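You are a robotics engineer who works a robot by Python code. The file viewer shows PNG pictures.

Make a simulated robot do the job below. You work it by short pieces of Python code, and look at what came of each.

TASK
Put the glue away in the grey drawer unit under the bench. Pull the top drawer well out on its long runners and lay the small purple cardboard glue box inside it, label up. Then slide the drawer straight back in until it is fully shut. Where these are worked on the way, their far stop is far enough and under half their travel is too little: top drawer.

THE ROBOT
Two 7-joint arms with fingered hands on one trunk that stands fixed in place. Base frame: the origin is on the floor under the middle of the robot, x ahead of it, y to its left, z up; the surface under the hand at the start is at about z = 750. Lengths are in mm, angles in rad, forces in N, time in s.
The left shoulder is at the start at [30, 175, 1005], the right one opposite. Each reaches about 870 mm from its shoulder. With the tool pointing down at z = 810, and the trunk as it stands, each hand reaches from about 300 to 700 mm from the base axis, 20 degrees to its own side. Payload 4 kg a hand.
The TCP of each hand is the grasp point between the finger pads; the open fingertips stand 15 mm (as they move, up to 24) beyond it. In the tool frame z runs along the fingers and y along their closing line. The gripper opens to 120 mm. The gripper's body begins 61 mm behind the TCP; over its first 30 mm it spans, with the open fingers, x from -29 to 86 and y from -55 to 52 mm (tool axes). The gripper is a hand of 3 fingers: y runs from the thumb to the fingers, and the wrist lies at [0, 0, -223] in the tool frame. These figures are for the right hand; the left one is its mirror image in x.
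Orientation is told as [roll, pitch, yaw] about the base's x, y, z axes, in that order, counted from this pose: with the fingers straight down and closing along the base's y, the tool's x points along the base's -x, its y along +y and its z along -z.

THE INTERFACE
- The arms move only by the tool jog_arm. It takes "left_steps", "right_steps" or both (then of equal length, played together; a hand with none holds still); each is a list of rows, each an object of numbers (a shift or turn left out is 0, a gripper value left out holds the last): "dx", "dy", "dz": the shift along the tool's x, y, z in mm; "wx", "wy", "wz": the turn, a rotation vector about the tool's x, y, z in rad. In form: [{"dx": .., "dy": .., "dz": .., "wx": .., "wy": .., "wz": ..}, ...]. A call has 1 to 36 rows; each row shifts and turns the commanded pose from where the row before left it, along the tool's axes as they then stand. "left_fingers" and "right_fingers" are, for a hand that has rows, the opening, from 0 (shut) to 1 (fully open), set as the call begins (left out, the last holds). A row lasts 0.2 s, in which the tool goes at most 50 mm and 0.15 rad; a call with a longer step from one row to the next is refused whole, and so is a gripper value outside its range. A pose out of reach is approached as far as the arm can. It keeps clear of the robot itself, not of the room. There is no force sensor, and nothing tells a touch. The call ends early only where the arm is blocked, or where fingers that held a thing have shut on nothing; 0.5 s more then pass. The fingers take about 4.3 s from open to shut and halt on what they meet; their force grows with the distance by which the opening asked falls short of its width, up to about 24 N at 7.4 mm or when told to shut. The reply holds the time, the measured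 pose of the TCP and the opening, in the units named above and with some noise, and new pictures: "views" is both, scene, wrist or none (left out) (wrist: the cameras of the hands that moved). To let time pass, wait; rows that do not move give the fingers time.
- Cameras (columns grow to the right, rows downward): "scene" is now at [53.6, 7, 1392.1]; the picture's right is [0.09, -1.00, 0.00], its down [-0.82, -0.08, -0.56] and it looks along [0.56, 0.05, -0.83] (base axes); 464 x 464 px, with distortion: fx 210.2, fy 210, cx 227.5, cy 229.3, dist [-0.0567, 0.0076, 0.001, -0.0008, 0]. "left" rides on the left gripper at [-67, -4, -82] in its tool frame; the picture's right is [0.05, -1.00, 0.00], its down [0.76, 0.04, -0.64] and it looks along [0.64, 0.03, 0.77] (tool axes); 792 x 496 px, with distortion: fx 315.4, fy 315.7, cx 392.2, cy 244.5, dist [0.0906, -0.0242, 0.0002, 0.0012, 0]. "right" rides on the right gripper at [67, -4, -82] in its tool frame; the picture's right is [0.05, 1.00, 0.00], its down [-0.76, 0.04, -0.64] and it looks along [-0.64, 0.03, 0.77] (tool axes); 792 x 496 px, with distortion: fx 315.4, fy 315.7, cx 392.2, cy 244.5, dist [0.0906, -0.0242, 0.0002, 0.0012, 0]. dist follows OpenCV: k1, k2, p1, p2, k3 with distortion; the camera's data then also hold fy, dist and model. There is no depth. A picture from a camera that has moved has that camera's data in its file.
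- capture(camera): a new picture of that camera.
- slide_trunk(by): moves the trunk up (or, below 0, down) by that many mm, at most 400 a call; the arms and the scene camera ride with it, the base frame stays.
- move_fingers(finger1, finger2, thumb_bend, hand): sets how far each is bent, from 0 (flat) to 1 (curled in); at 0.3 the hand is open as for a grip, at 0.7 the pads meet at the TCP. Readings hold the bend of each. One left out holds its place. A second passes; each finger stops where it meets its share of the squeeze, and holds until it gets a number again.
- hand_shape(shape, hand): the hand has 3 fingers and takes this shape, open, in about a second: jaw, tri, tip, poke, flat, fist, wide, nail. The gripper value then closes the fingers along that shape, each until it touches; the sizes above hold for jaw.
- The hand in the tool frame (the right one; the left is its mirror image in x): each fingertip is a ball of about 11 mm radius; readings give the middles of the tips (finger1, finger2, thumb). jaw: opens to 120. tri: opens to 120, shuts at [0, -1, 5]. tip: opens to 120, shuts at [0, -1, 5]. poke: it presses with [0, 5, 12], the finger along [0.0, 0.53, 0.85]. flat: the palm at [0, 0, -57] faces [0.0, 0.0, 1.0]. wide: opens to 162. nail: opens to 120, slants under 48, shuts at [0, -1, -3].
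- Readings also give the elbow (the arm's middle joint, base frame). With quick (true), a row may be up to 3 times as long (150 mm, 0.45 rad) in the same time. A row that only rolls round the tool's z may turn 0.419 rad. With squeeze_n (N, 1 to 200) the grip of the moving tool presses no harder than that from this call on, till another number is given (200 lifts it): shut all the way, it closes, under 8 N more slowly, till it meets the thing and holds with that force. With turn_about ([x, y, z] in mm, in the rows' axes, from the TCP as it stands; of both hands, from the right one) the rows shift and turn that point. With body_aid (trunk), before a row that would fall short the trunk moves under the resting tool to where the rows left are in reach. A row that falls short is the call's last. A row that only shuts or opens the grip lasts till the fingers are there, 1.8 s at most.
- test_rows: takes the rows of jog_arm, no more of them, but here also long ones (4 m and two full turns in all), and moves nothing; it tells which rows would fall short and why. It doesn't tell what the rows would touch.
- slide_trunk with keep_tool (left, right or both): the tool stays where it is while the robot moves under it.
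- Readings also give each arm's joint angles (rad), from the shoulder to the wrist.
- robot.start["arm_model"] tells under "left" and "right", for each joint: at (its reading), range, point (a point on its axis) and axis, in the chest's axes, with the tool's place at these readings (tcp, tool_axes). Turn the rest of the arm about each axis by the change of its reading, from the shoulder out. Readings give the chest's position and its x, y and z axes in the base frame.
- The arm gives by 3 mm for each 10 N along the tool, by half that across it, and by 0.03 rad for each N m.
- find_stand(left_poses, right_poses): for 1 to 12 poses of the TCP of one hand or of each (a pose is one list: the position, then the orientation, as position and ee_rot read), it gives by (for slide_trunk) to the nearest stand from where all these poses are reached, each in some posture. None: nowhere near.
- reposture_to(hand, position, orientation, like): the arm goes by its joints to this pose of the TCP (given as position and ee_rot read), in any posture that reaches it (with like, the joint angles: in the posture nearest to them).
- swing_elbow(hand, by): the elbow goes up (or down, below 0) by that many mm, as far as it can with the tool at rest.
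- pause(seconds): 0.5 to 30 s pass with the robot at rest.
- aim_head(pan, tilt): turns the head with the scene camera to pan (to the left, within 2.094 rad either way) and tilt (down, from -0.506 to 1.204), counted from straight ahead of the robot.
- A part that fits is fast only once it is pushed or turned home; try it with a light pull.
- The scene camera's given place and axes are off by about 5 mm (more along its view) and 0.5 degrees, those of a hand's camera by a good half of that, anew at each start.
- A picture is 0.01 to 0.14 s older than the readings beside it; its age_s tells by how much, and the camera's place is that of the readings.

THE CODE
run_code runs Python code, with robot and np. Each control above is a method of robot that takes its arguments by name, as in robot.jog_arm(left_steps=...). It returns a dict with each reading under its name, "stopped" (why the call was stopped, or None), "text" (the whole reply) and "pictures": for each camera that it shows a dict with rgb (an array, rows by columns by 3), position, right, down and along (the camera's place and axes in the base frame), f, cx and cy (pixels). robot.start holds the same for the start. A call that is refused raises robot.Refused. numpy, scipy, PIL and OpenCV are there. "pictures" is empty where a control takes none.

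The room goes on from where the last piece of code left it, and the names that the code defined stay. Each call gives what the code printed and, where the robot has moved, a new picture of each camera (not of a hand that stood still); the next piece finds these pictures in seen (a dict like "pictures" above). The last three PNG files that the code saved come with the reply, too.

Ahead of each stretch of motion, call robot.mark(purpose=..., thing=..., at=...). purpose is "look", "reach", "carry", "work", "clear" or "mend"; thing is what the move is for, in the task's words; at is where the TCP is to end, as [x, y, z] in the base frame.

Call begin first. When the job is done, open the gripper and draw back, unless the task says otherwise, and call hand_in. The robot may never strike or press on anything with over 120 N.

Request:
begin()

```text
The code runs in /workdir/runs/start0.
time: 0.0
left_position: [439.6, 314.2, 988.1]
left_ee_rot: [0.001, -0.001, 0.001]
left_finger_gap: 120.0
left_shape: jaw
left_bend: [0.3, 0.3, 0.3]
left_fingertips: [[-14.4, 71.0, 5.1], [15.3, 70.5, 4.4], [0.3, -72.8, 2.6]]
left_joint angles: [0.033, 0.243, -0.136, 1.684, -0.339, 1.18, 1.531]
left_elbow: [142.7, 294.3, 1299.8]
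right_position: [548.3, -95.8, 983.4]
right_ee_rot: [-0.001, -0.001, 0.0]
right_finger_gap: 120.1
right_shape: jaw
right_bend: [0.3, 0.3, 0.3]
right_fingertips: [[15.0, 70.4, 5.2], [-14.9, 70.0, 5.0], [-0.4, -71.5, 2.7]]
right_joint angles: [-0.202, 0.682, 0.117, 1.251, -0.421, 1.339, -1.15]
right_elbow: [259.0, -207.7, 1247.0]
trunk travel left (down, up): [-67.0, 473.0]
chest position: [0.8, 0.6, 1004.6]
chest axes: [[1.0, 0.0002, -0.0004], [-0.0002, 1.0, 0.0], [0.0004, 0.0, 1.0]]
head pan, tilt: [0.094, 0.972]
at 0 s; pictures: scene, right, left
```

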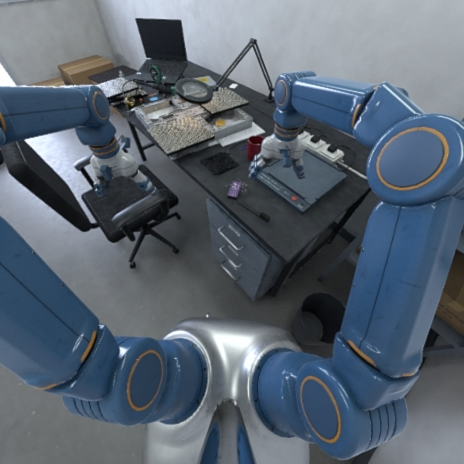

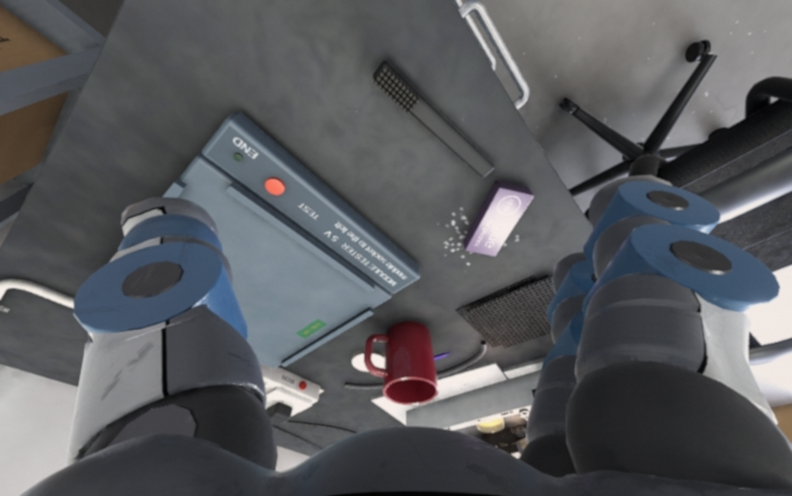

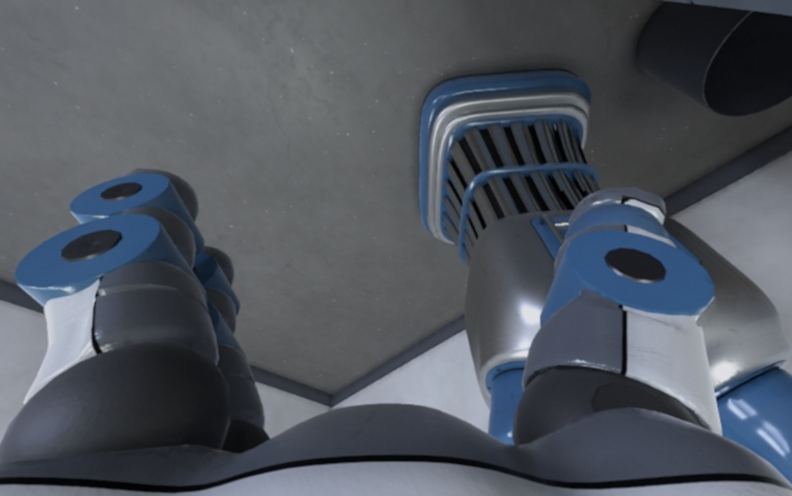

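```python
import numpy as np, cv2, json
from PIL import Image
s=robot.start
print(s.keys())
for k,v in s.items():
    if k not in('pictures','text'): print(k,v)
for c,p in s['pictures'].items():
    print(c,{k:v for k,v in p.items() if k!='rgb'})
P0=s['pictures']
Image.fromarray(P0['scene']['rgb']).resize((1392,1392),Image.LANCZOS).save('scene0.png')
Image.fromarray(P0['scene']['rgb'][150:320,170:340]).resize((1190,1190),Image.BICUBIC).save('scene0c.png')
Image.fromarray(P0['right']['rgb']).resize((1584,992),Image.LANCZOS).save('right0.png')
```

```text
dict_keys(['stopped', 'text', 'time', 'left_position', 'left_ee_rot', 'left_finger_gap', 'left_shape', 'left_bend', 'left_fingertips', 'left_joint angles', 'left_elbow', 'right_position', 'right_ee_rot', 'right_finger_gap', 'right_shape', 'right_bend', 'right_fingertips', 'right_joint angles', 'right_elbow', 'trunk travel left (down, up)', 'chest position', 'chest axes', 'head pan, tilt', 'pictures', 'arm_model'])
stopped None
time 0.0
left_position [439.6, 314.2, 988.1]
left_ee_rot [0.001, -0.001, 0.001]
left_finger_gap 120.0
left_shape jaw
left_bend [0.3, 0.3, 0.3]
left_fingertips [[-14.4, 71.0, 5.1], [15.3, 70.5, 4.4], [0.3, -72.8, 2.6]]
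left_joint angles [0.033, 0.243, -0.136, 1.684, -0.339, 1.18, 1.531]
left_elbow [142.7, 294.3, 1299.8]
right_position [548.3, -95.8, 983.4]
right_ee_rot [-0.001, -0.001, 0.0]
right_finger_gap 120.1
right_shape jaw
right_bend [0.3, 0.3, 0.3]
right_fingertips [[15.0, 70.4, 5.2], [-14.9, 70.0, 5.0], [-0.4, -71.5, 2.7]]
right_joint angles [-0.202, 0.682, 0.117, 1.251, -0.421, 1.339, -1.15]
right_elbow [259.0, -207.7, 1247.0]
trunk travel left (down, up) [-67.0, 473.0]
chest position [0.8, 0.6, 1004.6]
chest axes [[1.0, 0.0002, -0.0004], [-0.0002, 1.0, 0.0], [0.0004, 0.0, 1.0]]
head pan, tilt [0.094, 0.972]
arm_model {'left': {'at': [0.03351, 0.2419, -0.13614, 1.68407, -0.33912, 1.17949, 1.53065], 'range': [[-2.25147, 2.25147], [-1.46608, 2.05949], [-2.56563, 2.56563], [0.03491, 2.56563], [-2.86234, 2.86234], [-2.00713, 2.00713], [-3.00197, 3.00197]], 'point': [[29.7, 120.1, -150.1], [29.6, 175.0, 0.2], [53.5, 209.0, 91.0], [143.6, 291.0, 292.8], [246.9, 307.2, 286.7], [439.8, 315.0, 207.1], [439.9, 315.0, 137.1]], 'axis': [[-0.0004, 0.3429, 0.9394], [-0.0333, 0.9389, -0.3427], [-0.239, -0.3404, -0.9094], [-0.1647, 0.9372, -0.3075], [-0.9238, -0.0374, 0.381], [-0.0404, 0.9992, 0.0001], [-0.0003, -0.0001, 1.0]], 'slides': [False, False, False, False, False, False, False], 'tcp': [439.9, 315.0, -15.5], 'tool_axes': [[-1.0, -0.0002, -0.0003], [-0.0002, 1.0, 0.0001], [0.0003, 0.0001, -1.0]]}, 'right': {'at': [-0.20228, 0.6826, 0.11676, 1.2521, -0.41993, 1.33884, -1.14947], 'range': [[-2.25147, 2.25147], [-1.46608, 2.05949], [-2.56563, 2.56563], [0.03491, 2.56563], [-2.86234, 2.86234], [-2.00713, 2.00713], [-3.00197, 3.00197]], 'point': [[29.7, -120.2, -150.1], [29.6, -175.0, 0.2], [91.3, -189.7, 77.3], [261.5, -207.1, 239.5], [361.7, -178.3, 249.0], [547.3, -95.2, 201.1], [547.4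, -95.2, 131.1]], 'axis': [[0.0004, 0.3429, -0.9394], [-0.201, 0.9202, 0.3359], [0.6177, -0.147, 0.7726], [-0.2883, 0.8717, 0.3964], [0.8884, 0.3979, -0.229], [-0.4089, 0.9126, -0.0006], [0.001, -0.0002, -1.0]], 'slides': [False, False, False, False, False, False, False], 'tcp': [547.5, -95.2, -21.5], 'tool_axes': [[-1.0, 0.0, -0.001], [0.0, 1.0, -0.0002], [0.001, -0.0002, -1.0]]}}
scene {'position': array([  53.6,    7. , 1392.1]), 'right': array([ 0.0943, -0.9955,  0.    ]), 'down': array([-0.8226, -0.078 , -0.5632]), 'along': array([ 0.5607,  0.0531, -0.8263]), 'f': 210.2, 'cx': 227.5, 'cy': 229.3, 'fy': 210.0, 'dist': array([-0.0567,  0.0076,  0.001 , -0.0008,  0.    ]), 'model': 'radial', 'age_s': 0.037}
right {'position': array([ 481.9,  -99.7, 1064. ]), 'right': array([-5.510e-02,  9.984e-01,  6.000e-04]), 'down': array([0.7642, 0.0419, 0.6436]), 'along': array([ 0.6426,  0.036 , -0.7653]), 'f': 315.4, 'cx': 392.2, 'cy': 244.5, 'fy': 315.7, 'dist': array([ 0.0906, -0.0242,  0.0002,  0.0012,  0.    ]), 'model': 'radial', 'age_s': 0.051}
left {'position': array([ 509.2,  312.9, 1072.2]), 'right': array([-0.056 , -0.9985, -0.    ]), 'down': array([-0.7632,  0.0427,  0.6448]), 'along': array([-0.6438,  0.0361, -0.7644]), 'f': 315.4, 'cx': 392.2, 'cy': 244.5, 'fy': 315.7, 'dist': array([ 0.0906, -0.0242,  0.0002,  0.0012,  0.    ]), 'model': 'radial', 'age_s': 0.04}
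at 0 s; pictures: scene0.png, scene0c.png, right0.png
```

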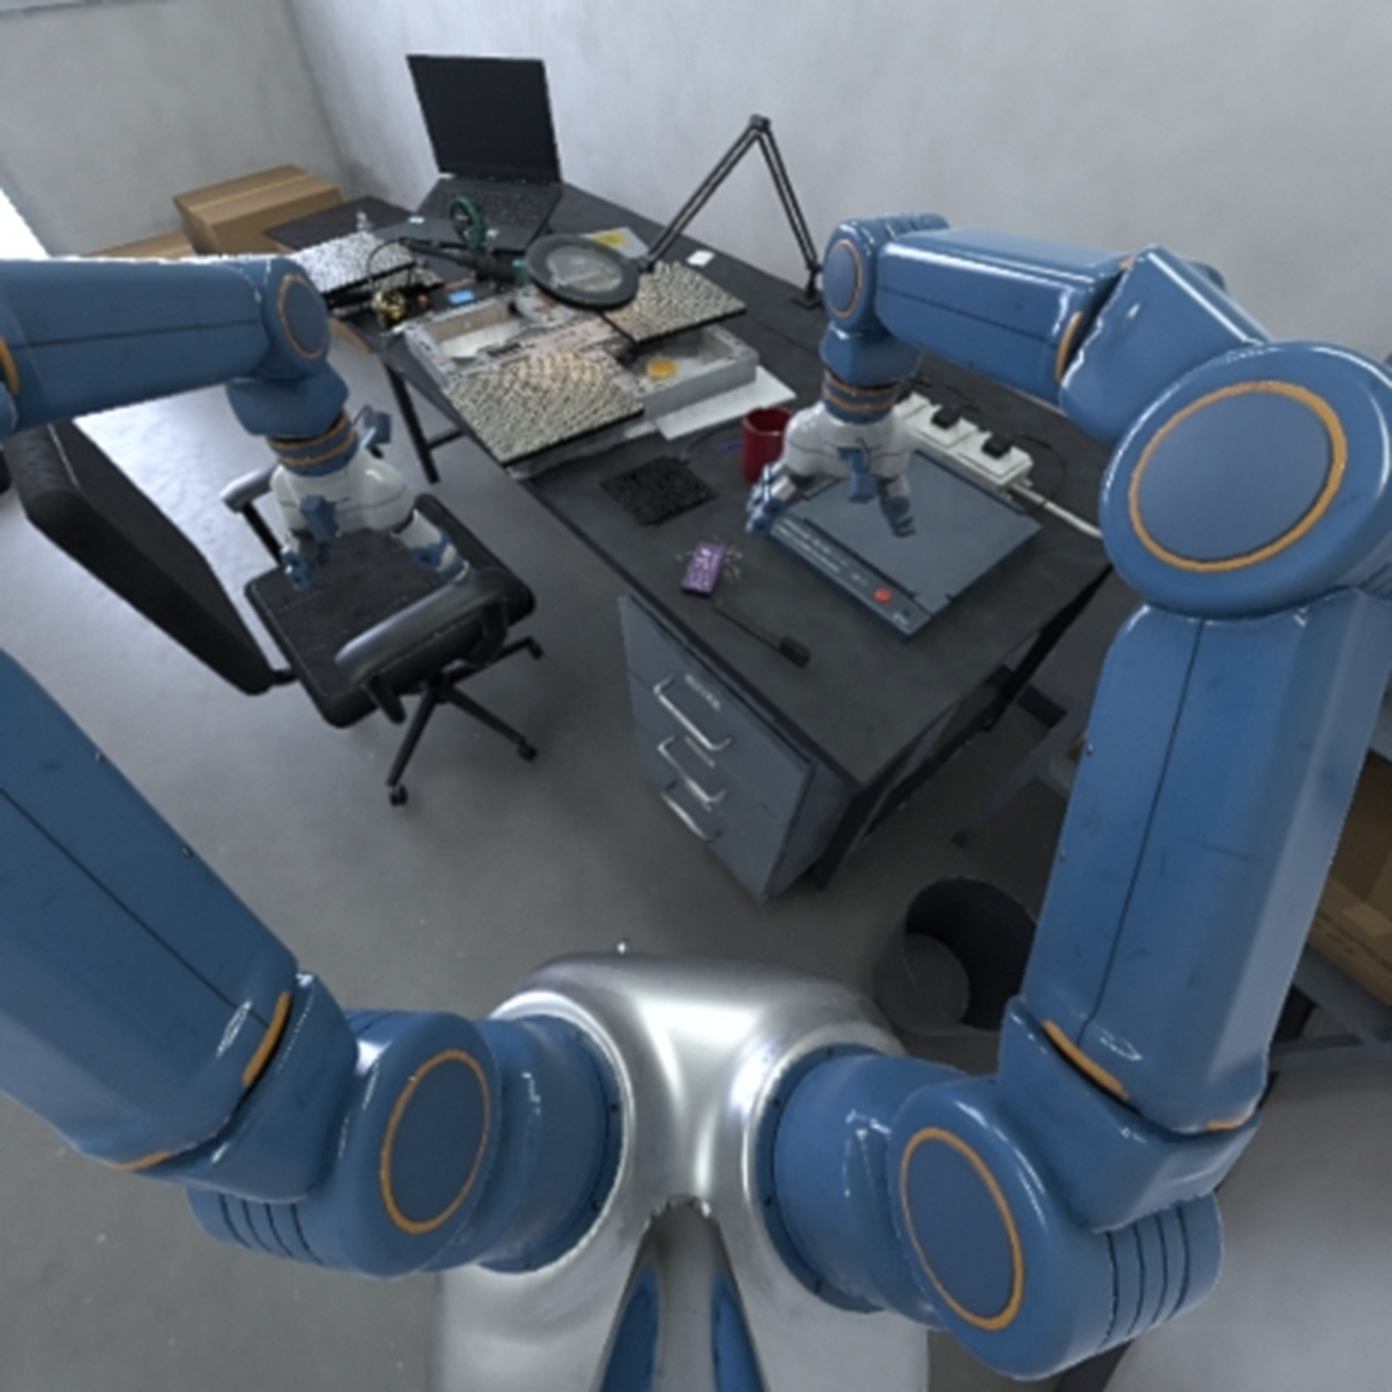

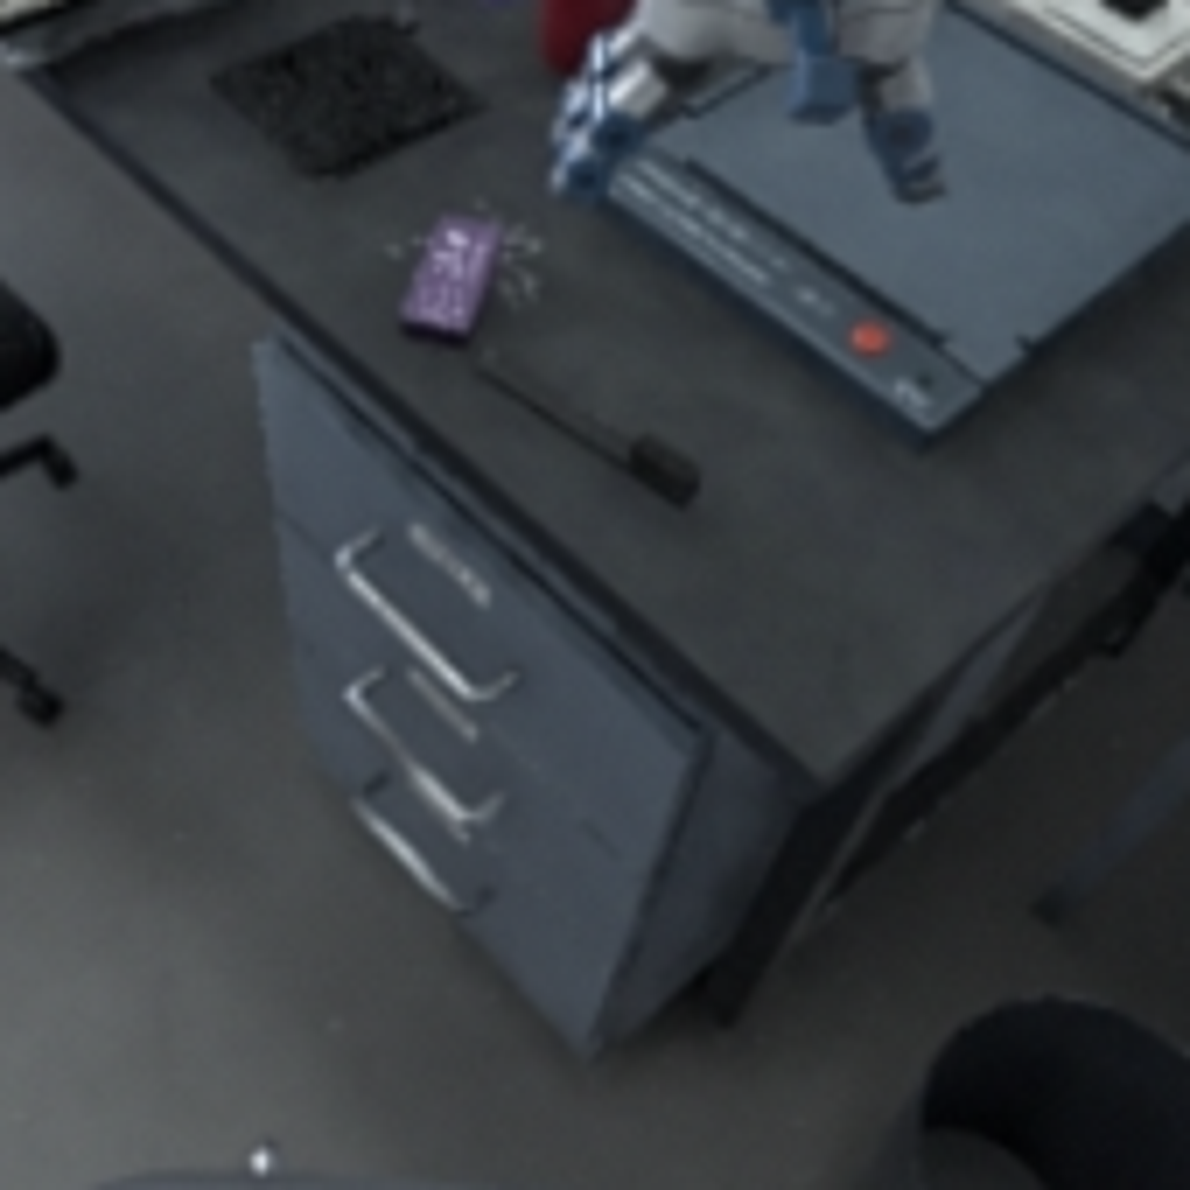

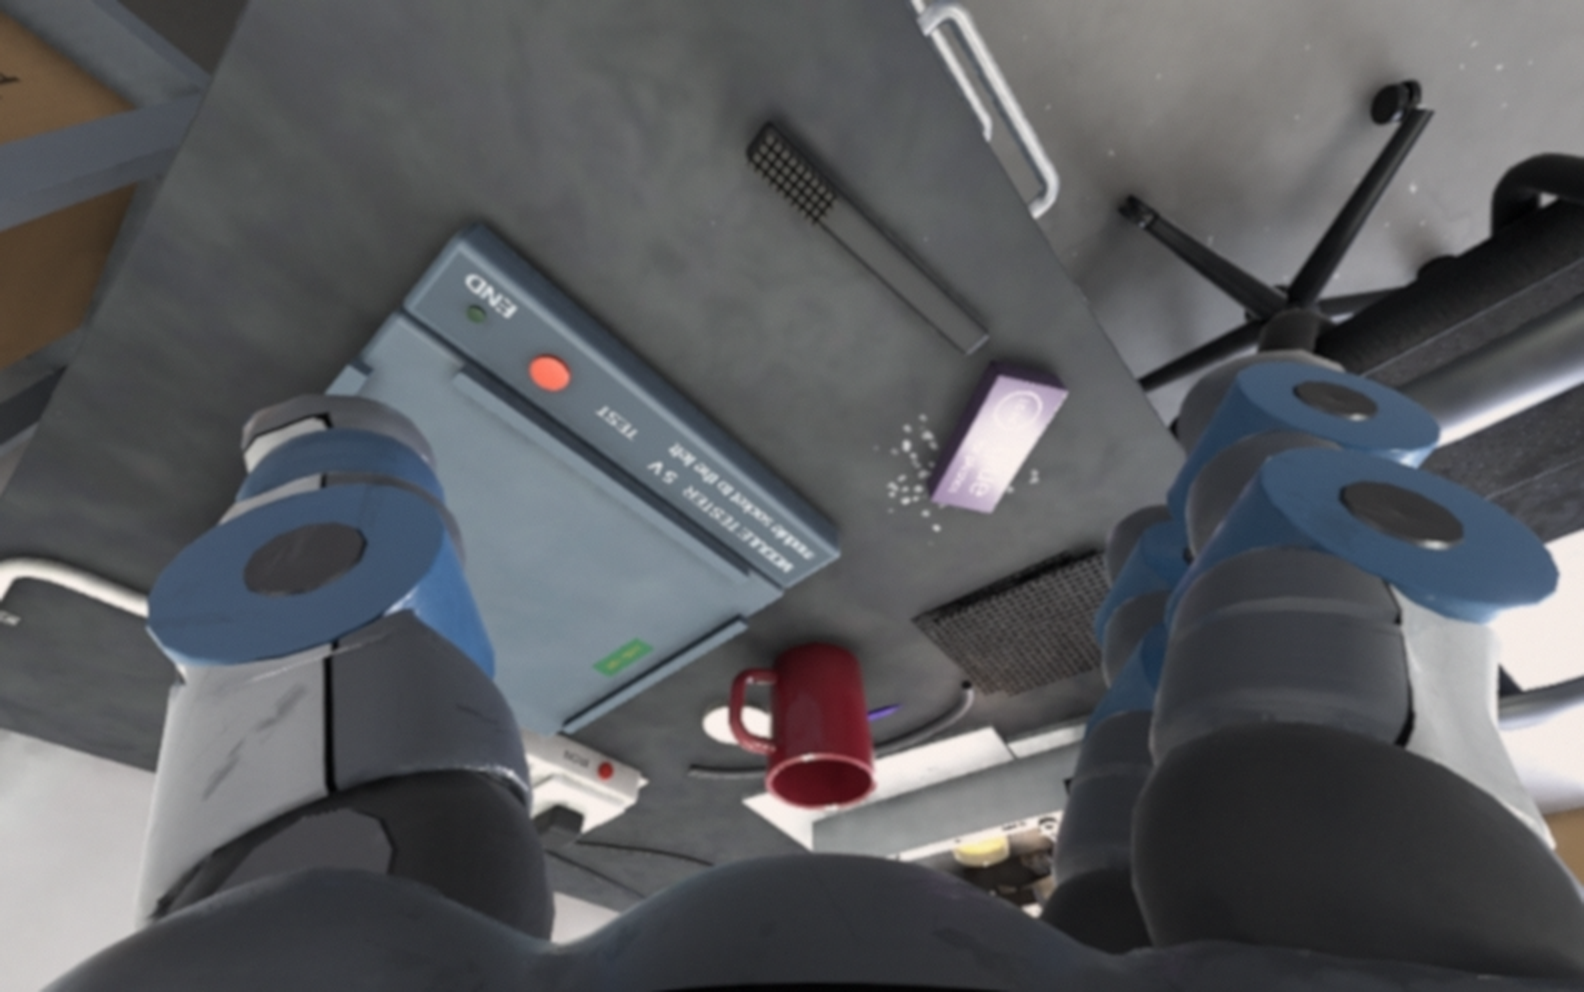

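```python
from scipy.spatial.transform import Rotation as Rot
np.set_printoptions(precision=3,suppress=True)
def K(p): return np.array([[p['f'],0,p['cx']],[0,p.get('fy',p['f']),p['cy']],[0,0,1]])
def RC(p): return np.array([p['right'],p['down'],p['along']])
def ray(p,uv):
    x=cv2.undistortPointsIter(np.array([[uv]],float),K(p),np.array(p['dist'],float),None,None,(cv2.TERM_CRITERIA_COUNT|cv2.TERM_CRITERIA_EPS,100,1e-9))[0,0]
    d=RC(p).T@np.array([x[0],x[1],1]); return np.array(p['position'],float),d/np.linalg.norm(d)
def onz(p,uv,z):
    o,d=ray(p,uv); return o+d*(z-o[2])/d[2]
def onplane(p,uv,p0,n):
    o,d=ray(p,uv); return o+d*(np.dot(np.array(p0)-o,n)/np.dot(d,n))
def proj(p,X):
    X=np.atleast_2d(np.array(X,float)); c=(X-p['position'])@RC(p).T
    return cv2.projectPoints(c,np.zeros(3),np.zeros(3),K(p),np.array(p['dist'],float))[0][:,0]
def tri(*obs):
    A=np.zeros((3,3));b=np.zeros(3);rs=[ray(p,uv) for p,uv in obs]
    for o,d in rs:
        M=np.eye(3)-np.outer(d,d);A+=M;b+=M@o
    X=np.linalg.solve(A,b)
    return X,[round(float(np.linalg.norm(np.cross(X-o,d))),1) for o,d in rs]
def crop(p,x0,y0,x1,y1,k,name,gamma=1.0,pts=None):
    im=p['rgb'][y0:y1,x0:x1].astype(float)/255
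    im=(im**gamma*255).astype(np.uint8)
    im=cv2.resize(im,None,fx=k,fy=k,interpolation=cv2.INTER_CUBIC)
    if pts is not None:
        for u,v in pts:
            cv2.circle(im,(int(round((u-x0+.5)*k-.5)),int(round((v-y0+.5)*k-.5))),3,(255,0,0),-1)
    Image.fromarray(im).save(name)
def unc(uv,x0,y0,k): return ((uv[0]+.5)/k-.5+x0,(uv[1]+.5)/k-.5+y0)
S=P0['scene'];Rr=P0['right']
sc=lambda u,v:unc((u,v),170,150,7)
rc=lambda u,v:unc((u,v),0,0,2)
print('button',tri((S,sc(870,338)),(Rr,rc(549,372))))
for a,b in [((402,318),(1068,390)),((467,333),(999,374)),((502,224),(930,499)),((441,215),(992,514))]:
    print('box',tri((S,sc(*a)),(Rr,rc(*b))))
print('mat',tri((S,sc(488,103)),(Rr,rc(914,620))))
print('handle far',tri((S,sc(340,560)),(Rr,rc(1056,190))))
print('handle near',tri((S,sc(478,698)),(Rr,rc(953,5))))
for uv in [(822,778),(420,425),(50,72),(1150,490)]: print('edge',onz(S,sc(*uv),750))
for uv in [(910,0),(1035,220),(1170,430)]: print('edgeR',onz(Rr,rc(*uv),750))
print('floor corner',onz(S,sc(592,1060),0))
print(robot.capture(camera='scene')['pictures']['scene']['rgb'].shape)
```

```text
button (array([ 652.426, -207.425,  773.31 ]), [3.9, 3.9])
box (array([659.867,  67.187, 753.783]), [1.6, 1.6])
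box (array([653.307,  27.978, 751.297]), [1.2, 1.2])
box (array([751.839,  11.858, 746.256]), [0.2, 0.2])
box (array([754.982,  51.539, 751.099]), [2.6, 2.6])
mat (array([889.56 ,  28.545, 733.522]), [2.3, 2.3])
handle far (array([608.371, 103.843, 565.421]), [0.5, 0.5])
handle near (array([509.076,   3.821, 569.2  ]), [0.0, 0.0])
edge [ 380.54  -163.704  750.   ]
edge [580.495  48.697 750.   ]
edge [871.202 330.916 750.   ]
edge [ 574.025 -358.4    750.   ]
edgeR [498.356 -50.754 750.   ]
edgeR [574.296  23.016 750.   ]
edgeR [687.746 137.783 750.   ]
floor corner [ 449.468 -130.707    0.   ]
(464, 464, 3)
at 0 s; pictures: none, as the robot has not moved
```

```python
def avg(cam,n=8):
    ps=[robot.capture(camera=cam)['pictures'][cam] for i in range(n)]
    p=dict(ps[-1]); p['rgb']=np.mean([q['rgb'].astype(float) for q in ps],0).round().astype(np.uint8)
    for k in('position','right','down','along'): p[k]=np.mean([q[k] for q in ps],0)
    return p
S=avg('scene');Rr=avg('right');Lf=avg('left',3)
crop(S,195,185,295,310,10,'a.png',0.7)
crop(Rr,430,0,560,130,8,'b.png',0.8)
crop(Rr,430,150,560,280,8,'c.png',1)
print(Rr['position'],Rr['along'])
```

```text
[ 481.9  -99.7 1064. ] [ 0.643  0.036 -0.765]
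at 0 s; pictures: a.png, b.png, c.png
```

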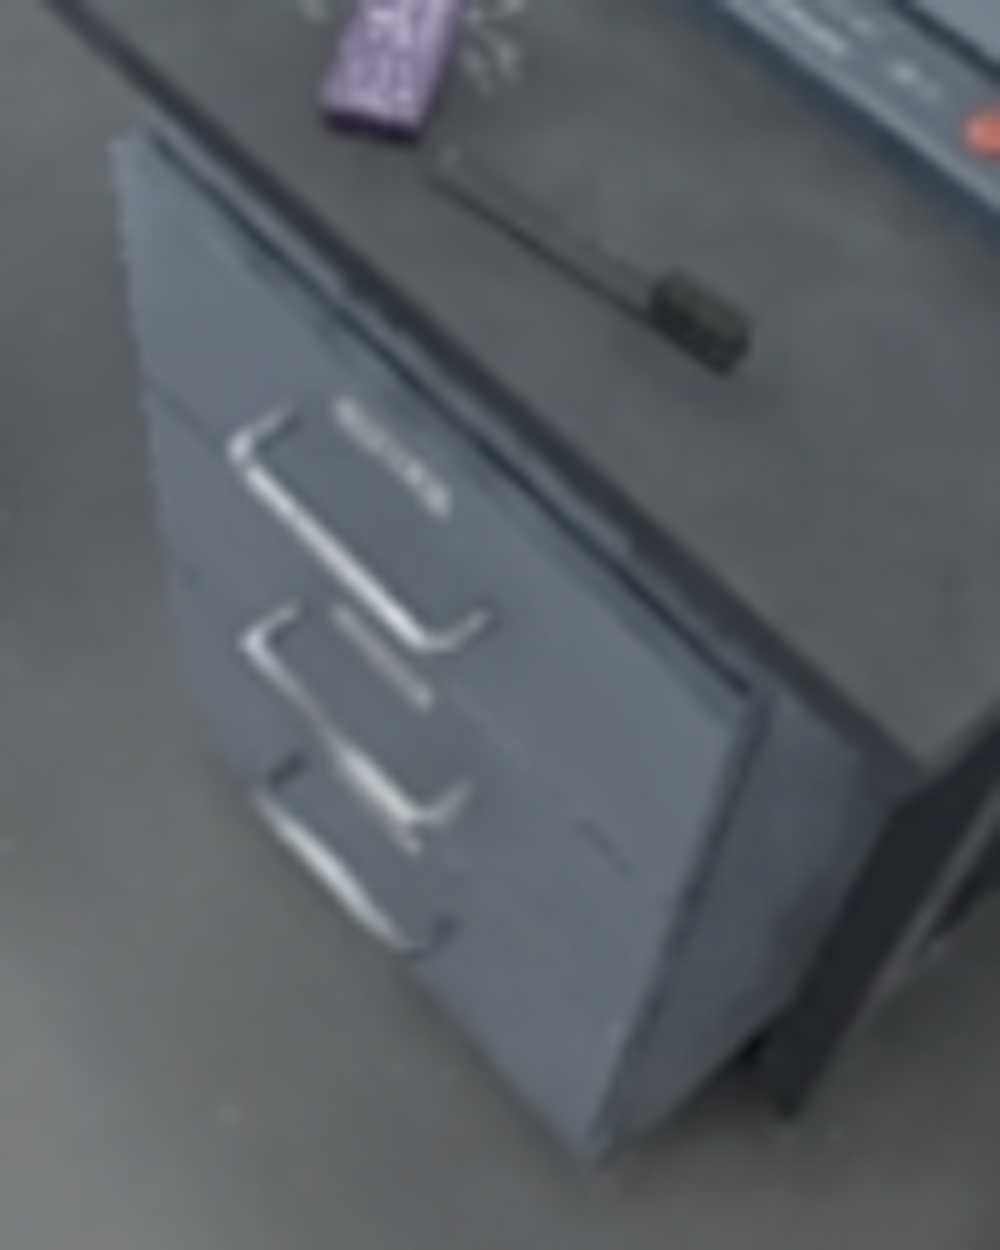

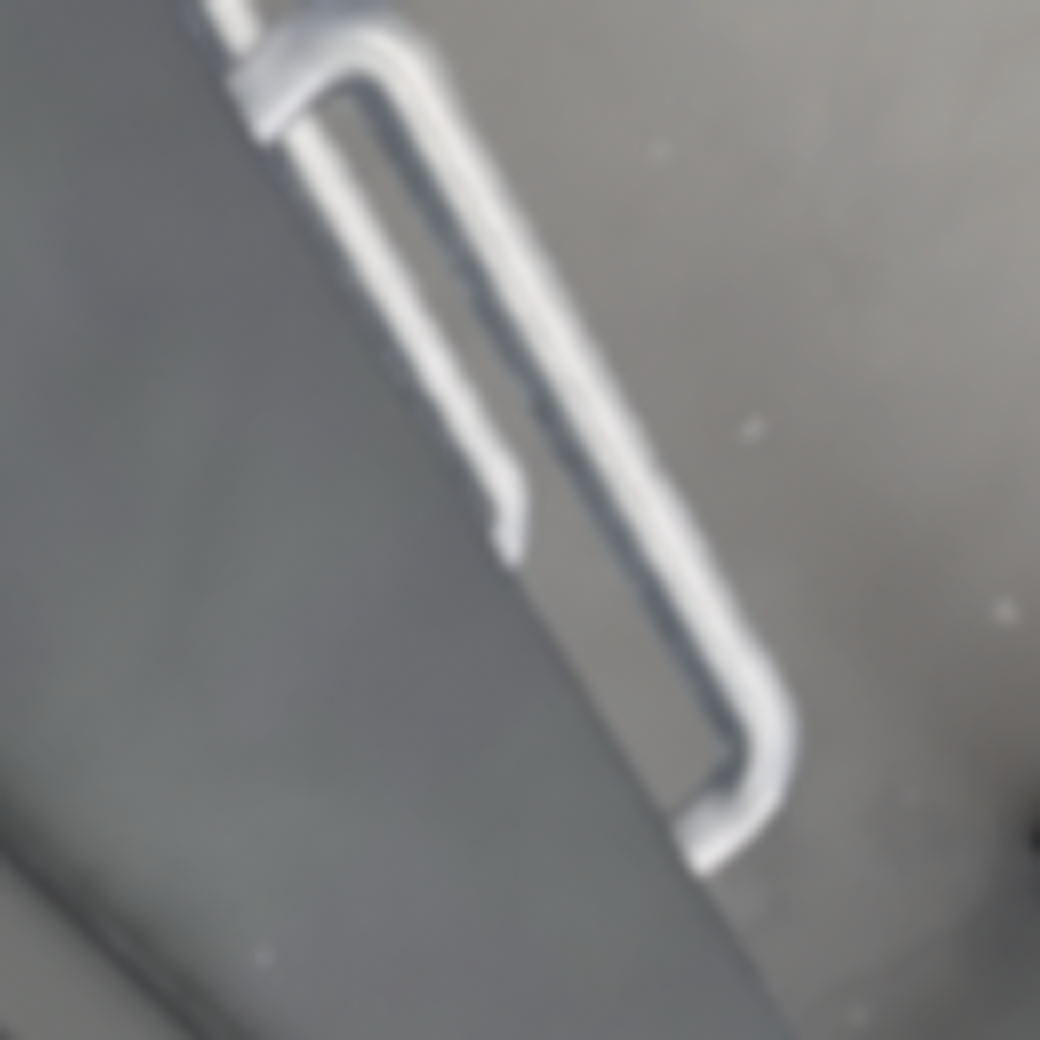

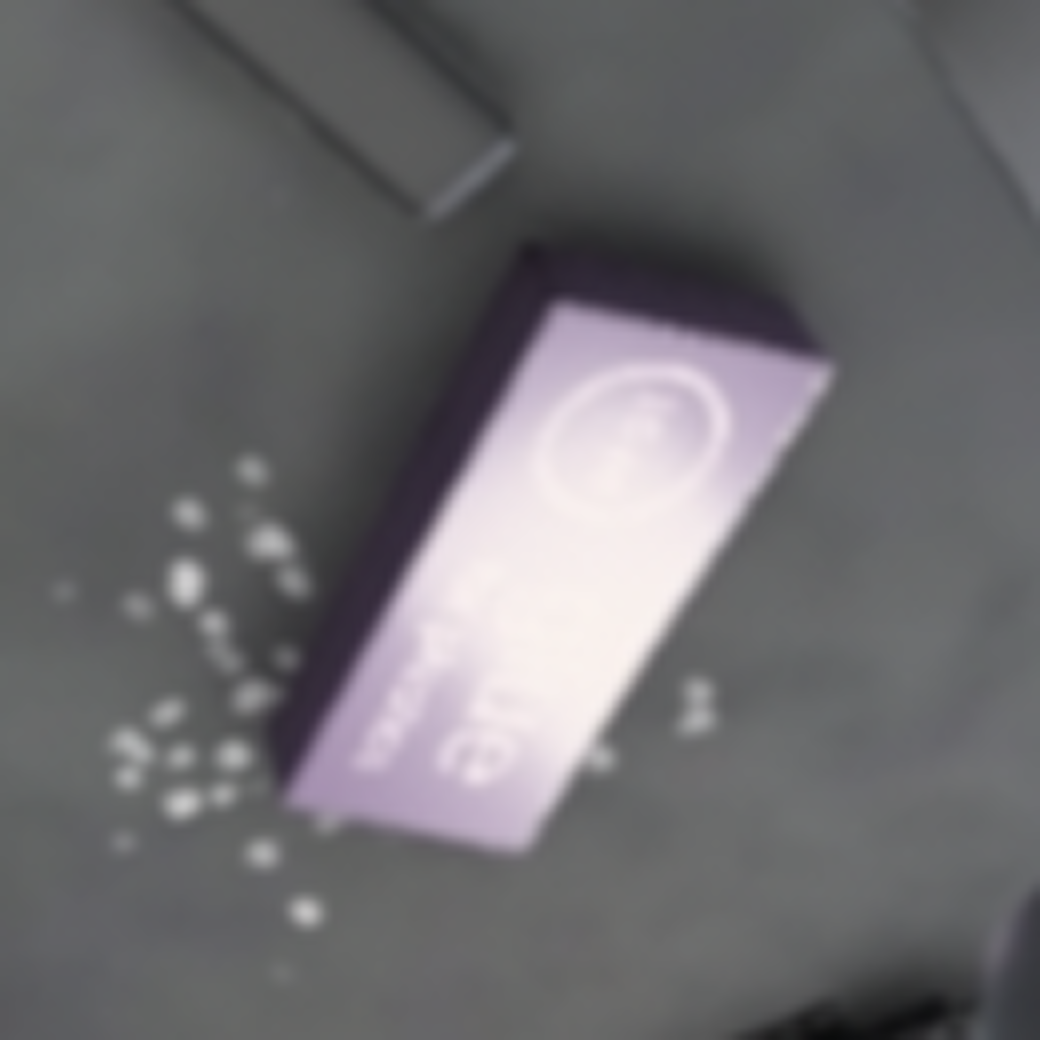

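```python
a=lambda u,v:unc((u,v),195,185,10)
b=lambda u,v:unc((u,v),430,0,8)
c=lambda u,v:unc((u,v),430,150,8)
n=np.array([-1,1,0])/2**.5; t=np.array([1,1,0])/2**.5
nt=lambda X:np.array([X@n,X@t,X[2]])
print('bench edge scene',[nt(onz(S,a(*q),750)) for q in[(82,0),(380,280),(650,525),(925,768)]])
print('bench edge right',[nt(onz(Rr,q,750)) for q in[b(195,0),b(600,710),b(800,1035),c(1035,215)]])
for z in (565,575,585,595):
    print(z,'bar scene',[nt(onz(S,a(*q),z)) for q in[(255,475),(410,630)]],'right',[nt(onz(Rr,b(*q),z)) for q in[(410,100),(740,680)]])
    print('   feet',[nt(onz(S,a(*q),z)) for q in[(290,412),(484,615)]])
for N in(-385,-395):
    print('front',N,[nt(onplane(S,a(*q),n*N,n)) for q in[(115,148),(740,722),(595,1168),(143,378),(215,745),(340,402),(447,515)]])
for z in(765,772):
    B=[onz(Rr,c(*q),z) for q in[(556,298),(838,364),(524,857),(283,803)]]
    print(z,B,np.mean(B,0),[np.linalg.norm(B[i]-B[i-1]) for i in range(4)])
print('bottom',onz(Rr,c(524,243),750),onz(Rr,c(785,300),750),onz(Rr,c(265,745),750))
crop(S,0,130,200,280,6,'a.png',0.6)
s3=lambda u,v:unc((u,v),0,0,3)
for z in(640,700): print('armrest',z,[(onz(S,s3(*q),z),nt(onz(S,s3(*q),z))) for q in[(340,660),(490,585)]])
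for z in(460,): print('seat',z,[(onz(S,s3(*q),z),nt(onz(S,s3(*q),z))) for q in[(335,725),(533,600)]])
print('wheels',[(onz(S,s3(*q),25),nt(onz(S,s3(*q),25))) for q in[(398,797),(528,752)]])
```

```text
bench edge scene [array([-379.134,  630.102,  750.   ]), array([-377.674,  428.702,  750.   ]), array([-379.488,  280.233,  750.   ]), array([-383.184,  151.636,  750.   ])]
bench edge right [array([-388.675,  315.991,  750.   ]), array([-389.609,  397.799,  750.   ]), array([-389.448,  446.831,  750.   ]), array([-389.767,  515.586,  750.   ])]
565 bar scene [array([-355.113,  487.584,  565.   ]), array([-356.782,  377.603,  565.   ])] right [array([-357.531,  375.409,  565.   ]), array([-356.707,  485.331,  565.   ])]
   feet [array([-390.764,  505.386,  565.   ]), array([-387.617,  362.14 ,  565.   ])]
575 bar scene [array([-351.218,  482.207,  575.   ]), array([-352.867,  373.556,  575.   ])] right [array([-358.608,  373.302,  575.   ]), array([-357.8  ,  481.021,  575.   ])]
   feet [array([-386.438,  499.794,  575.   ]), array([-383.329,  358.28 ,  575.   ])]
585 bar scene [array([-347.322,  476.83 ,  585.   ]), array([-348.952,  369.509,  585.   ])] right [array([-359.684,  371.195,  585.   ]), array([-358.893,  476.711,  585.   ])]
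   feet [array([-382.112,  494.202,  585.   ]), array([-379.041,  354.419,  585.   ])]
595 bar scene [array([-343.427,  471.453,  595.   ]), array([-345.036,  365.462,  595.   ])] right [array([-360.761,  369.088,  595.   ]), array([-359.987,  472.401,  595.   ])]
   feet [array([-377.786,  488.609,  595.   ]), array([-374.753,  350.559,  595.   ])]
front -385 [array([-385.   ,  627.438,  653.343]), array([-385.   ,  223.041,  673.406]), array([-385.   ,  212.919,   86.121]), array([-385.   ,  627.759,  468.852]), array([-385.   ,  592.792,   75.404]), array([-385.   ,  461.183,  626.167]), array([-385.   ,  388.341,  620.149])]
front -395 [array([-395.   ,  644.043,  632.359]), array([-395.   ,  228.159,  652.992]), array([-395.   ,  217.75 ,   49.025]), array([-395.   ,  644.374,  442.627]), array([-395.   ,  608.414,   38.003]), array([-395.   ,  473.066,  604.411]), array([-395.   ,  398.155,  598.221])]
765 [array([646.929,  23.17 , 765.   ]), array([655.252,  63.139, 765.   ]), array([745.968,  45.59 , 765.   ]), array([736.854,   5.642, 765.   ])] [696.251  34.385 765.   ] [np.float64(91.61727818433388), np.float64(40.82679024543236), np.float64(92.39818309664699), np.float64(40.97445446768534)]
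772 [array([643.065,  20.293, 772.   ]), array([651.193,  59.327, 772.   ]), array([739.786,  42.189, 772.   ]), array([730.885,   3.176, 772.   ])] [691.232  31.246 772.   ] [np.float64(89.472392072995), np.float64(39.87097910256272), np.float64(90.2350149305048), np.float64(40.01518630289006)]
bottom [647.005  22.642 750.   ] [654.203  60.589 750.   ] [737.55    5.557 750.   ]
armrest 640 [(array([568.054, 578.294, 640.   ]), array([  7.241, 810.59 , 640.   ])), (array([739.533, 390.369, 640.   ]), array([-246.896,  798.961,  640.   ]))]
armrest 700 [(array([527.012, 532.719, 700.   ]), array([  4.035, 749.343, 700.   ])), (array([684.811, 359.785, 700.   ]), array([-229.828,  738.641,  700.   ]))]
seat 460 [(array([552.895, 666.355, 460.   ]), array([ 80.229, 862.14 , 460.   ])), (array([871.19 , 384.987, 460.   ]), array([-343.797,  888.252,  460.   ]))]
wheels [(array([608.184, 740.273,  25.   ]), array([ 93.401, 953.503,  25.   ])), (array([757.788, 458.43 ,  25.   ]), array([-211.679,  859.996,   25.   ]))]
at 0 s; pictures: a.png
```

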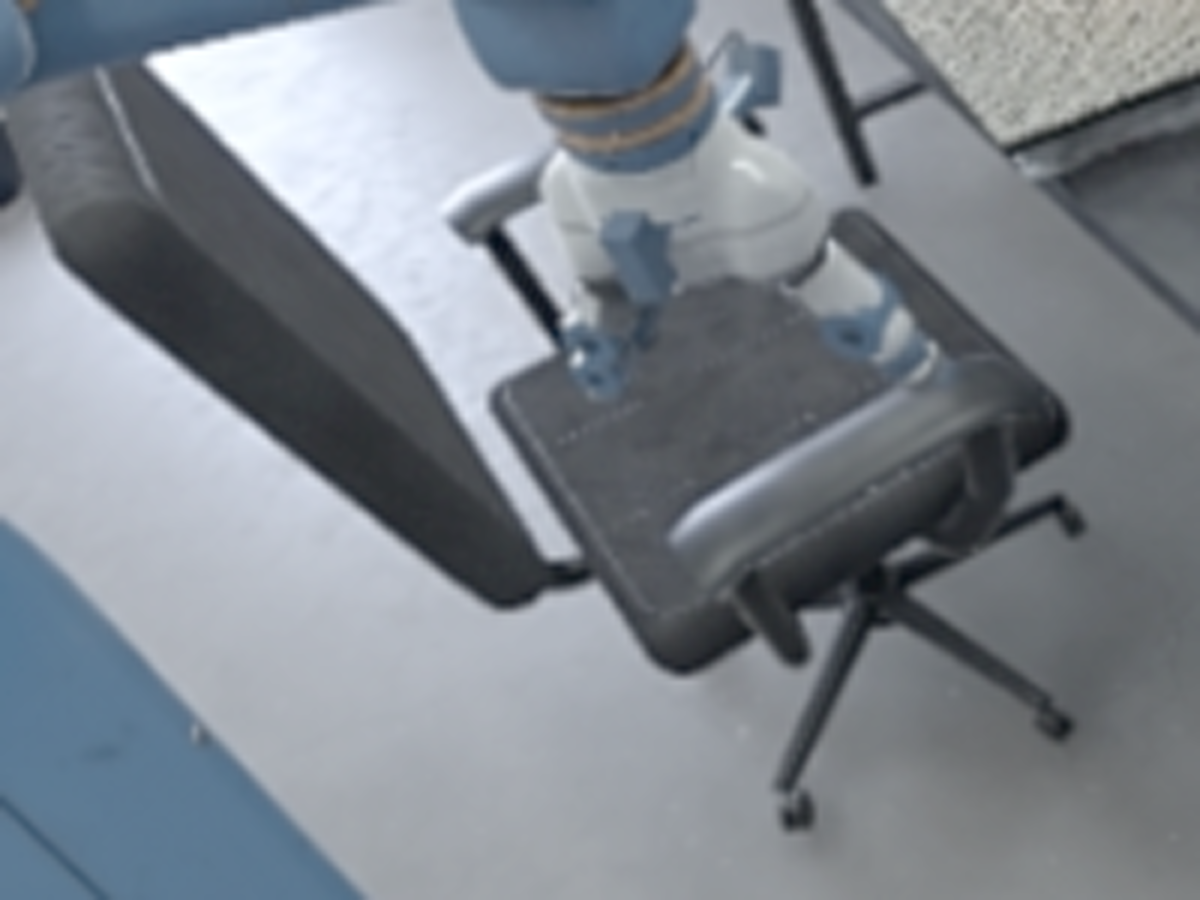

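```python
from scipy.spatial.transform import Slerp
R0=np.diag([-1.,1,-1])
def Rof(e): return Rot.from_euler('xyz',e).as_matrix()@R0
def eof(R): return Rot.from_matrix(R@R0.T).as_euler('xyz')
def pose(r,h): return np.array(r[h+'_position'],float),Rof(r[h+'_ee_rot'])
Z=np.array([0,0,1.])
def W(N,T,z): return n*N+t*T+Z*z
def rows_from(p,R,path):
    rows=[]
    for q,Q in path:
        d=R.T@(q-p); w=Rot.from_matrix(R.T@Q).as_rotvec()
        rows.append(dict(dx=float(d[0]),dy=float(d[1]),dz=float(d[2]),wx=float(w[0]),wy=float(w[1]),wz=float(w[2])))
        p,R=q,Q
    return rows
def mx(rows): return max(np.linalg.norm([r['dx'],r['dy'],r['dz']]) for r in rows),max(np.linalg.norm([r['wx'],r['wy'],r['wz']]) for r in rows)
def ease(N,k=0.25):
    x=(np.arange(N)+.5)/N; v=np.minimum(1,np.minimum(x,1-x)/k); v=np.sin(v*np.pi/2)
    return np.cumsum(v)/v.sum()
def bez(pts,s):
    pts=[np.array(q,float) for q in pts]
    while len(pts)>1: pts=[(1-s)*u+s*v for u,v in zip(pts,pts[1:])]
    return pts[0]
def curve(pts,Ra,Rb,N,k=0.25):
    sl=Slerp([0,1],Rot.from_matrix([Ra,Rb]))
    return [(bez(pts,s),sl(min(1,s)).as_matrix()) for s in ease(N,k)]
def Rh(tilt,up):
    z=-n*np.cos(tilt)-Z*np.sin(tilt); y=(Z*np.cos(tilt)-n*np.sin(tilt))*up
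    return np.column_stack([np.cross(y,z),y,z])
pL,RL=pose(s,'left');pR,RR=pose(s,'right')
print(proj(S,[Lf['position'],pL,pL+RL@[0,71,5],pL+RL@[0,-72,3],pL+RL@[67,0,-82]]))
for up in(1,-1):
  for tilt in(0.15,0.35):
    Q=Rh(tilt,up); H=W(-360,424,585)
    path=curve([pL,H-Q[:,2]*200+Z*100,H-Q[:,2]*90],RL,Q,22)+[(H,Q)]+[(H+n*d,Q) for d in range(50,501,50)]
    rows=rows_from(pL,RL,path)
    r=robot.test_rows(left_steps=rows)
    print(up,tilt,eof(Q),mx(rows[:22]),r['text'])
```

```text
[[127.09  145.654]
 [128.921 187.72 ]
 [105.519 187.604]
 [154.581 190.049]
 [104.525 182.647]]
1 0.15 [ 1.421  0.    -2.356] (np.float64(29.987596962174692), np.float64(0.1416093017313855)) every row is in reach
left fingertips at the last pose, as now bent (base frame): [[202.0, 378.0, 656.0], [223.0, 399.0, 656.0], [196.0, 405.0, 515.0]]
1 0.35 [ 1.221  0.    -2.356] (np.float64(27.589053348100613), np.float64(0.13888771985213774)) every row is in reach
left fingertips at the last pose, as now bent (base frame): [[211.0, 368.0, 652.0], [232.0, 390.0, 652.0], [185.0, 415.0, 518.0]]
-1 0.15 [-1.421  0.     0.785] (np.float64(29.98759696217469), np.float64(0.08819040944190816)) every row is in reach
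left fingertips at the last pose, as now bent (base frame): [[208.0, 414.0, 515.0], [187.0, 393.0, 515.0], [211.0, 390.0, 657.0]]
-1 0.35 [-1.221  0.     0.785] (np.float64(27.589053348100617), np.float64(0.07899577619169346)) every row is in reach
left fingertips at the last pose, as now bent (base frame): [[198.0, 425.0, 519.0], [177.0, 403.0, 519.0], [221.0, 381.0, 654.0]]
at 0 s; pictures: scene
```

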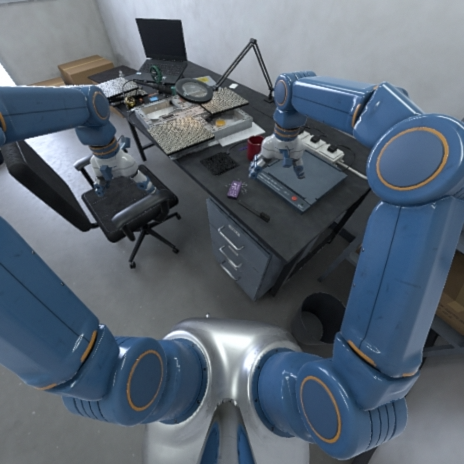

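```python
AM=s['arm_model']
def fk(h,q,chest=np.array([0.8,0.6,1004.6])):
    m=AM[h]; R=np.eye(3); p=np.zeros(3); pts=[];ax=[]
    for i in range(7):
        a_=np.array(m['axis'][i]);a_=a_/np.linalg.norm(a_);o=np.array(m['point'][i])
        pts.append(R@o+p+chest);ax.append(R@a_)
        Ri=Rot.from_rotvec(a_*(q[i]-m['at'][i])).as_matrix()
        p=p+R@(o-Ri@o);R=R@Ri
    return R@np.array(m['tcp'])+p+chest,R@np.array(m['tool_axes']).T,np.array(pts),np.array(ax)
def ik(h,q,P,Q,chest=np.array([0.8,0.6,1004.6])):
    q=np.array(q,float);rg=np.array(AM[h]['range'])
    for it in range(60):
        p,R,pts,ax=fk(h,q,chest)
        e=np.r_[(P-p)/300,Rot.from_matrix(Q@R.T).as_rotvec()]
        if np.linalg.norm(e)<1e-4:break
        J=np.vstack([np.cross(ax,p-pts).T/300,ax.T])
        q=np.clip(q+J.T@np.linalg.solve(J@J.T+1e-3*np.eye(6),e),rg[:,0],rg[:,1])
    return q,np.linalg.norm(e),pts
for up in(1,-1):
  for tilt in(0.25,):
    Q=Rh(tilt,up); H=W(-360,424,585)
    path=curve([pL,H-Q[:,2]*200+Z*100,H-Q[:,2]*90],RL,Q,22)+[(H,Q)]+[(H+n*d,Q) for d in range(50,501,50)]
    q=s['left_joint angles']
    for i,(P,Qq) in enumerate(path):
        q,e,pts=ik('left',q,P,Qq)
        if i%4==0 or i>20: print(up,i,P.round(),q.round(2),round(e,3),pts[3].round(),pts[5].round())
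```

```text
1 0 [439. 312. 984.] [ 0.03  0.23 -0.13  1.72 -0.35  1.15  1.53] 0.0 [ 142.  291. 1299.] [ 436.  311. 1207.]
1 4 [435. 272. 907.] [-0.02  0.19 -0.14  2.13 -0.64  0.59  1.58] 0.0 [ 129.  288. 1304.] [ 377.  258. 1121.]
1 8 [437. 220. 810.] [ 0.4   0.43  0.26  2.46 -2.56  0.51  3.  ] 0.0 [ 190.  329. 1256.] [308. 220. 991.]
1 12 [449. 174. 725.] [ 1.49  1.67  1.13  2.44 -2.86  1.03  1.49] 0.016 [ 91. 466. 849.] [276. 218. 858.]
1 16 [470. 134. 653.] [ 1.63  1.92  1.01  2.1  -2.86  0.38  0.7 ] 0.0 [ 44. 419. 776.] [293. 239. 737.]
1 20 [492. 108. 609.] [ 1.41  1.85  0.91  1.75 -2.86 -0.11  0.51] 0.0 [110. 423. 794.] [337. 259. 665.]
1 21 [493. 107. 607.] [ 1.39  1.85  0.9   1.73 -2.86 -0.13  0.51] 0.0 [114. 423. 795.] [340. 259. 662.]
1 22 [554.  45. 585.] [ 1.16  2.    0.99  1.48 -2.86 -0.12  0.5 ] 0.0 [175. 364. 769.] [402. 198. 640.]
1 23 [519.  81. 585.] [ 1.3   1.94  0.92  1.59 -2.86 -0.14  0.49] 0.0 [141. 394. 777.] [366. 233. 640.]
1 24 [484. 116. 585.] [ 1.41  1.87  0.87  1.68 -2.86 -0.2   0.48] 0.0 [107. 420. 789.] [331. 268. 640.]
1 25 [448. 151. 585.] [ 1.52  1.79  0.82  1.74 -2.86 -0.27  0.46] 0.0 [ 74. 441. 806.] [296. 304. 640.]
1 26 [413. 187. 585.] [ 1.61  1.71  0.77  1.77 -2.86 -0.35  0.45] 0.0 [ 43. 458. 826.] [260. 339. 640.]
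1 27 [378. 222. 585.] [ 1.69  1.63  0.73  1.78 -2.86 -0.46  0.44] 0.0 [ 16. 470. 847.] [225. 375. 640.]
1 28 [342. 257. 585.] [ 1.75  1.56  0.69  1.77 -2.86 -0.58  0.43] 0.0 [ -7. 479. 868.] [190. 410. 640.]
1 29 [307. 293. 585.] [ 1.8   1.5   0.65  1.73 -2.86 -0.7   0.41] 0.0 [-26. 484. 888.] [154. 445. 640.]
1 30 [272. 328. 585.] [ 1.85  1.44  0.61  1.67 -2.86 -0.84  0.4 ] 0.0 [-40. 487. 905.] [119. 481. 640.]
1 31 [236. 363. 585.] [ 1.87  1.41  0.56  1.58 -2.86 -0.98  0.39] 0.0 [-51. 488. 917.] [ 84. 516. 640.]
1 32 [201. 399. 585.] [ 1.89  1.39  0.52  1.47 -2.86 -1.13  0.39] 0.0 [-58. 488. 923.] [ 48. 551. 640.]
-1 0 [439. 312. 984.] [ 0.03  0.24 -0.14  1.71 -0.33  1.16  1.54] 0.0 [ 143.  292. 1298.] [ 438.  314. 1207.]
-1 4 [435. 272. 907.] [ 0.13  0.27 -0.12  1.93 -0.12  0.82  1.5 ] 0.0 [ 153.  301. 1290.] [ 413.  316. 1124.]
-1 8 [437. 220. 810.] [0.46 0.45 0.11 2.11 0.37 0.4  1.1 ] 0.0 [ 192.  343. 1246.] [ 381.  316. 1003.]
-1 12 [449. 174. 725.] [1.03 0.91 0.65 2.13 0.64 0.06 0.65] 0.0 [ 194.  453. 1097.] [356. 307. 877.]
-1 16 [470. 134. 653.] [ 1.3   1.48  0.84  1.97  0.49 -0.02  0.48] 0.0 [145. 473. 902.] [341. 286. 753.]
-1 20 [492. 108. 609.] [1.38 1.82 0.89 1.75 0.41 0.13 0.4 ] 0.0 [117. 427. 802.] [340. 261. 667.]
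-1 21 [493. 107. 607.] [1.38 1.84 0.89 1.73 0.4  0.14 0.39] 0.0 [117. 424. 798.] [340. 259. 662.]
-1 22 [554.  45. 585.] [1.15 1.99 0.97 1.48 0.41 0.12 0.39] 0.0 [178. 365. 772.] [402. 198. 640.]
-1 23 [519.  81. 585.] [1.29 1.92 0.91 1.59 0.4  0.15 0.39] 0.0 [144. 396. 780.] [367. 233. 640.]
-1 24 [484. 116. 585.] [1.4  1.85 0.85 1.68 0.39 0.2  0.38] 0.0 [110. 422. 793.] [331. 268. 640.]
-1 25 [448. 151. 585.] [1.5  1.77 0.8  1.74 0.38 0.27 0.38] 0.0 [ 78. 443. 810.] [296. 304. 640.]
-1 26 [413. 187. 585.] [1.59 1.69 0.75 1.77 0.36 0.36 0.38] 0.0 [ 48. 460. 830.] [260. 339. 640.]
-1 27 [378. 222. 585.] [1.67 1.62 0.71 1.78 0.35 0.47 0.39] 0.0 [ 21. 473. 851.] [225. 375. 640.]
-1 28 [342. 257. 585.] [1.74 1.55 0.67 1.77 0.32 0.58 0.39] 0.0 [ -3. 481. 872.] [190. 410. 640.]
-1 29 [307. 293. 585.] [1.8  1.49 0.64 1.73 0.3  0.71 0.4 ] 0.0 [-23. 485. 890.] [154. 445. 640.]
-1 30 [272. 328. 585.] [1.85 1.44 0.61 1.67 0.28 0.84 0.4 ] 0.0 [-40. 487. 905.] [119. 481. 640.]
-1 31 [236. 363. 585.] [1.89 1.41 0.58 1.58 0.26 0.98 0.41] 0.0 [-54. 487. 915.] [ 84. 516. 640.]
-1 32 [201. 399. 585.] [1.92 1.4  0.56 1.47 0.23 1.12 0.42] 0.0 [-65. 485. 920.] [ 48. 551. 640.]
at 0 s; pictures: none, as the robot has not moved
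```

```python
QH=Rh(0.25,-1); H=W(-360,424,585)
pre=H-QH[:,2]*65
path=curve([pL,H-QH[:,2]*190+Z*50,pre],RL,QH,17)
rows=rows_from(pL,RL,path);print(mx(rows))
print(robot.test_rows(left_steps=rows)['text'])
robot.mark(purpose='reach',thing='top drawer handle',at=[float(v) for v in H])
r=robot.jog_arm(left_steps=rows,left_fingers=0.45)
print(r['text']); CL=path[-1]; print(CL[0],eof(CL[1]))
```

```text
(np.float64(41.916771437609206), np.float64(0.10803906398320427))
every row is in reach
left fingertips at the last pose, as now bent (base frame): [[511.0, 110.0, 533.0], [490.0, 88.0, 533.0], [525.0, 75.0, 672.0]]
time: 4.0
left_position: [509.5, 90.4, 603.1]
left_ee_rot: [-1.322, 0.002, 0.781]
left_finger_gap: 53.3
left_shape: jaw
left_bend: [0.52, 0.52, 0.52]
left_fingertips: [[-15.3, 37.9, 4.6], [15.9, 36.9, 4.7], [0.5, -39.0, 3.7]]
left_joint angles: [1.337, 1.89, 0.925, 1.674, 0.239, 0.124, 0.548]
left_elbow: [131.6, 407.8, 788.7]
right_position: [548.0, -95.7, 983.5]
right_ee_rot: [-0.001, -0.001, 0.0]
right_finger_gap: 120.1
right_shape: jaw
right_bend: [0.3, 0.3, 0.3]
right_fingertips: [[15.0, 70.4, 5.2], [-14.9, 70.0, 5.0], [-0.4, -71.5, 2.7]]
right_joint angles: [-0.202, 0.682, 0.117, 1.253, -0.421, 1.339, -1.148]
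right_elbow: [259.0, -207.7, 1247.0]
left joints allow a turn about the tool's z of: [4.712, -3.316]
trunk travel left (down, up): [-67.0, 473.0]
chest position: [0.8, 0.6, 1004.6]
chest axes: [[1.0, 0.0, -0.0004], [0.0, 1.0, 0.0], [0.0004, 0.0, 1.0]]
head pan, tilt: [0.094, 0.972]
[509.839  89.788 601.081] [-1.321  0.     0.785]
at 4 s; pictures: scene, left
```

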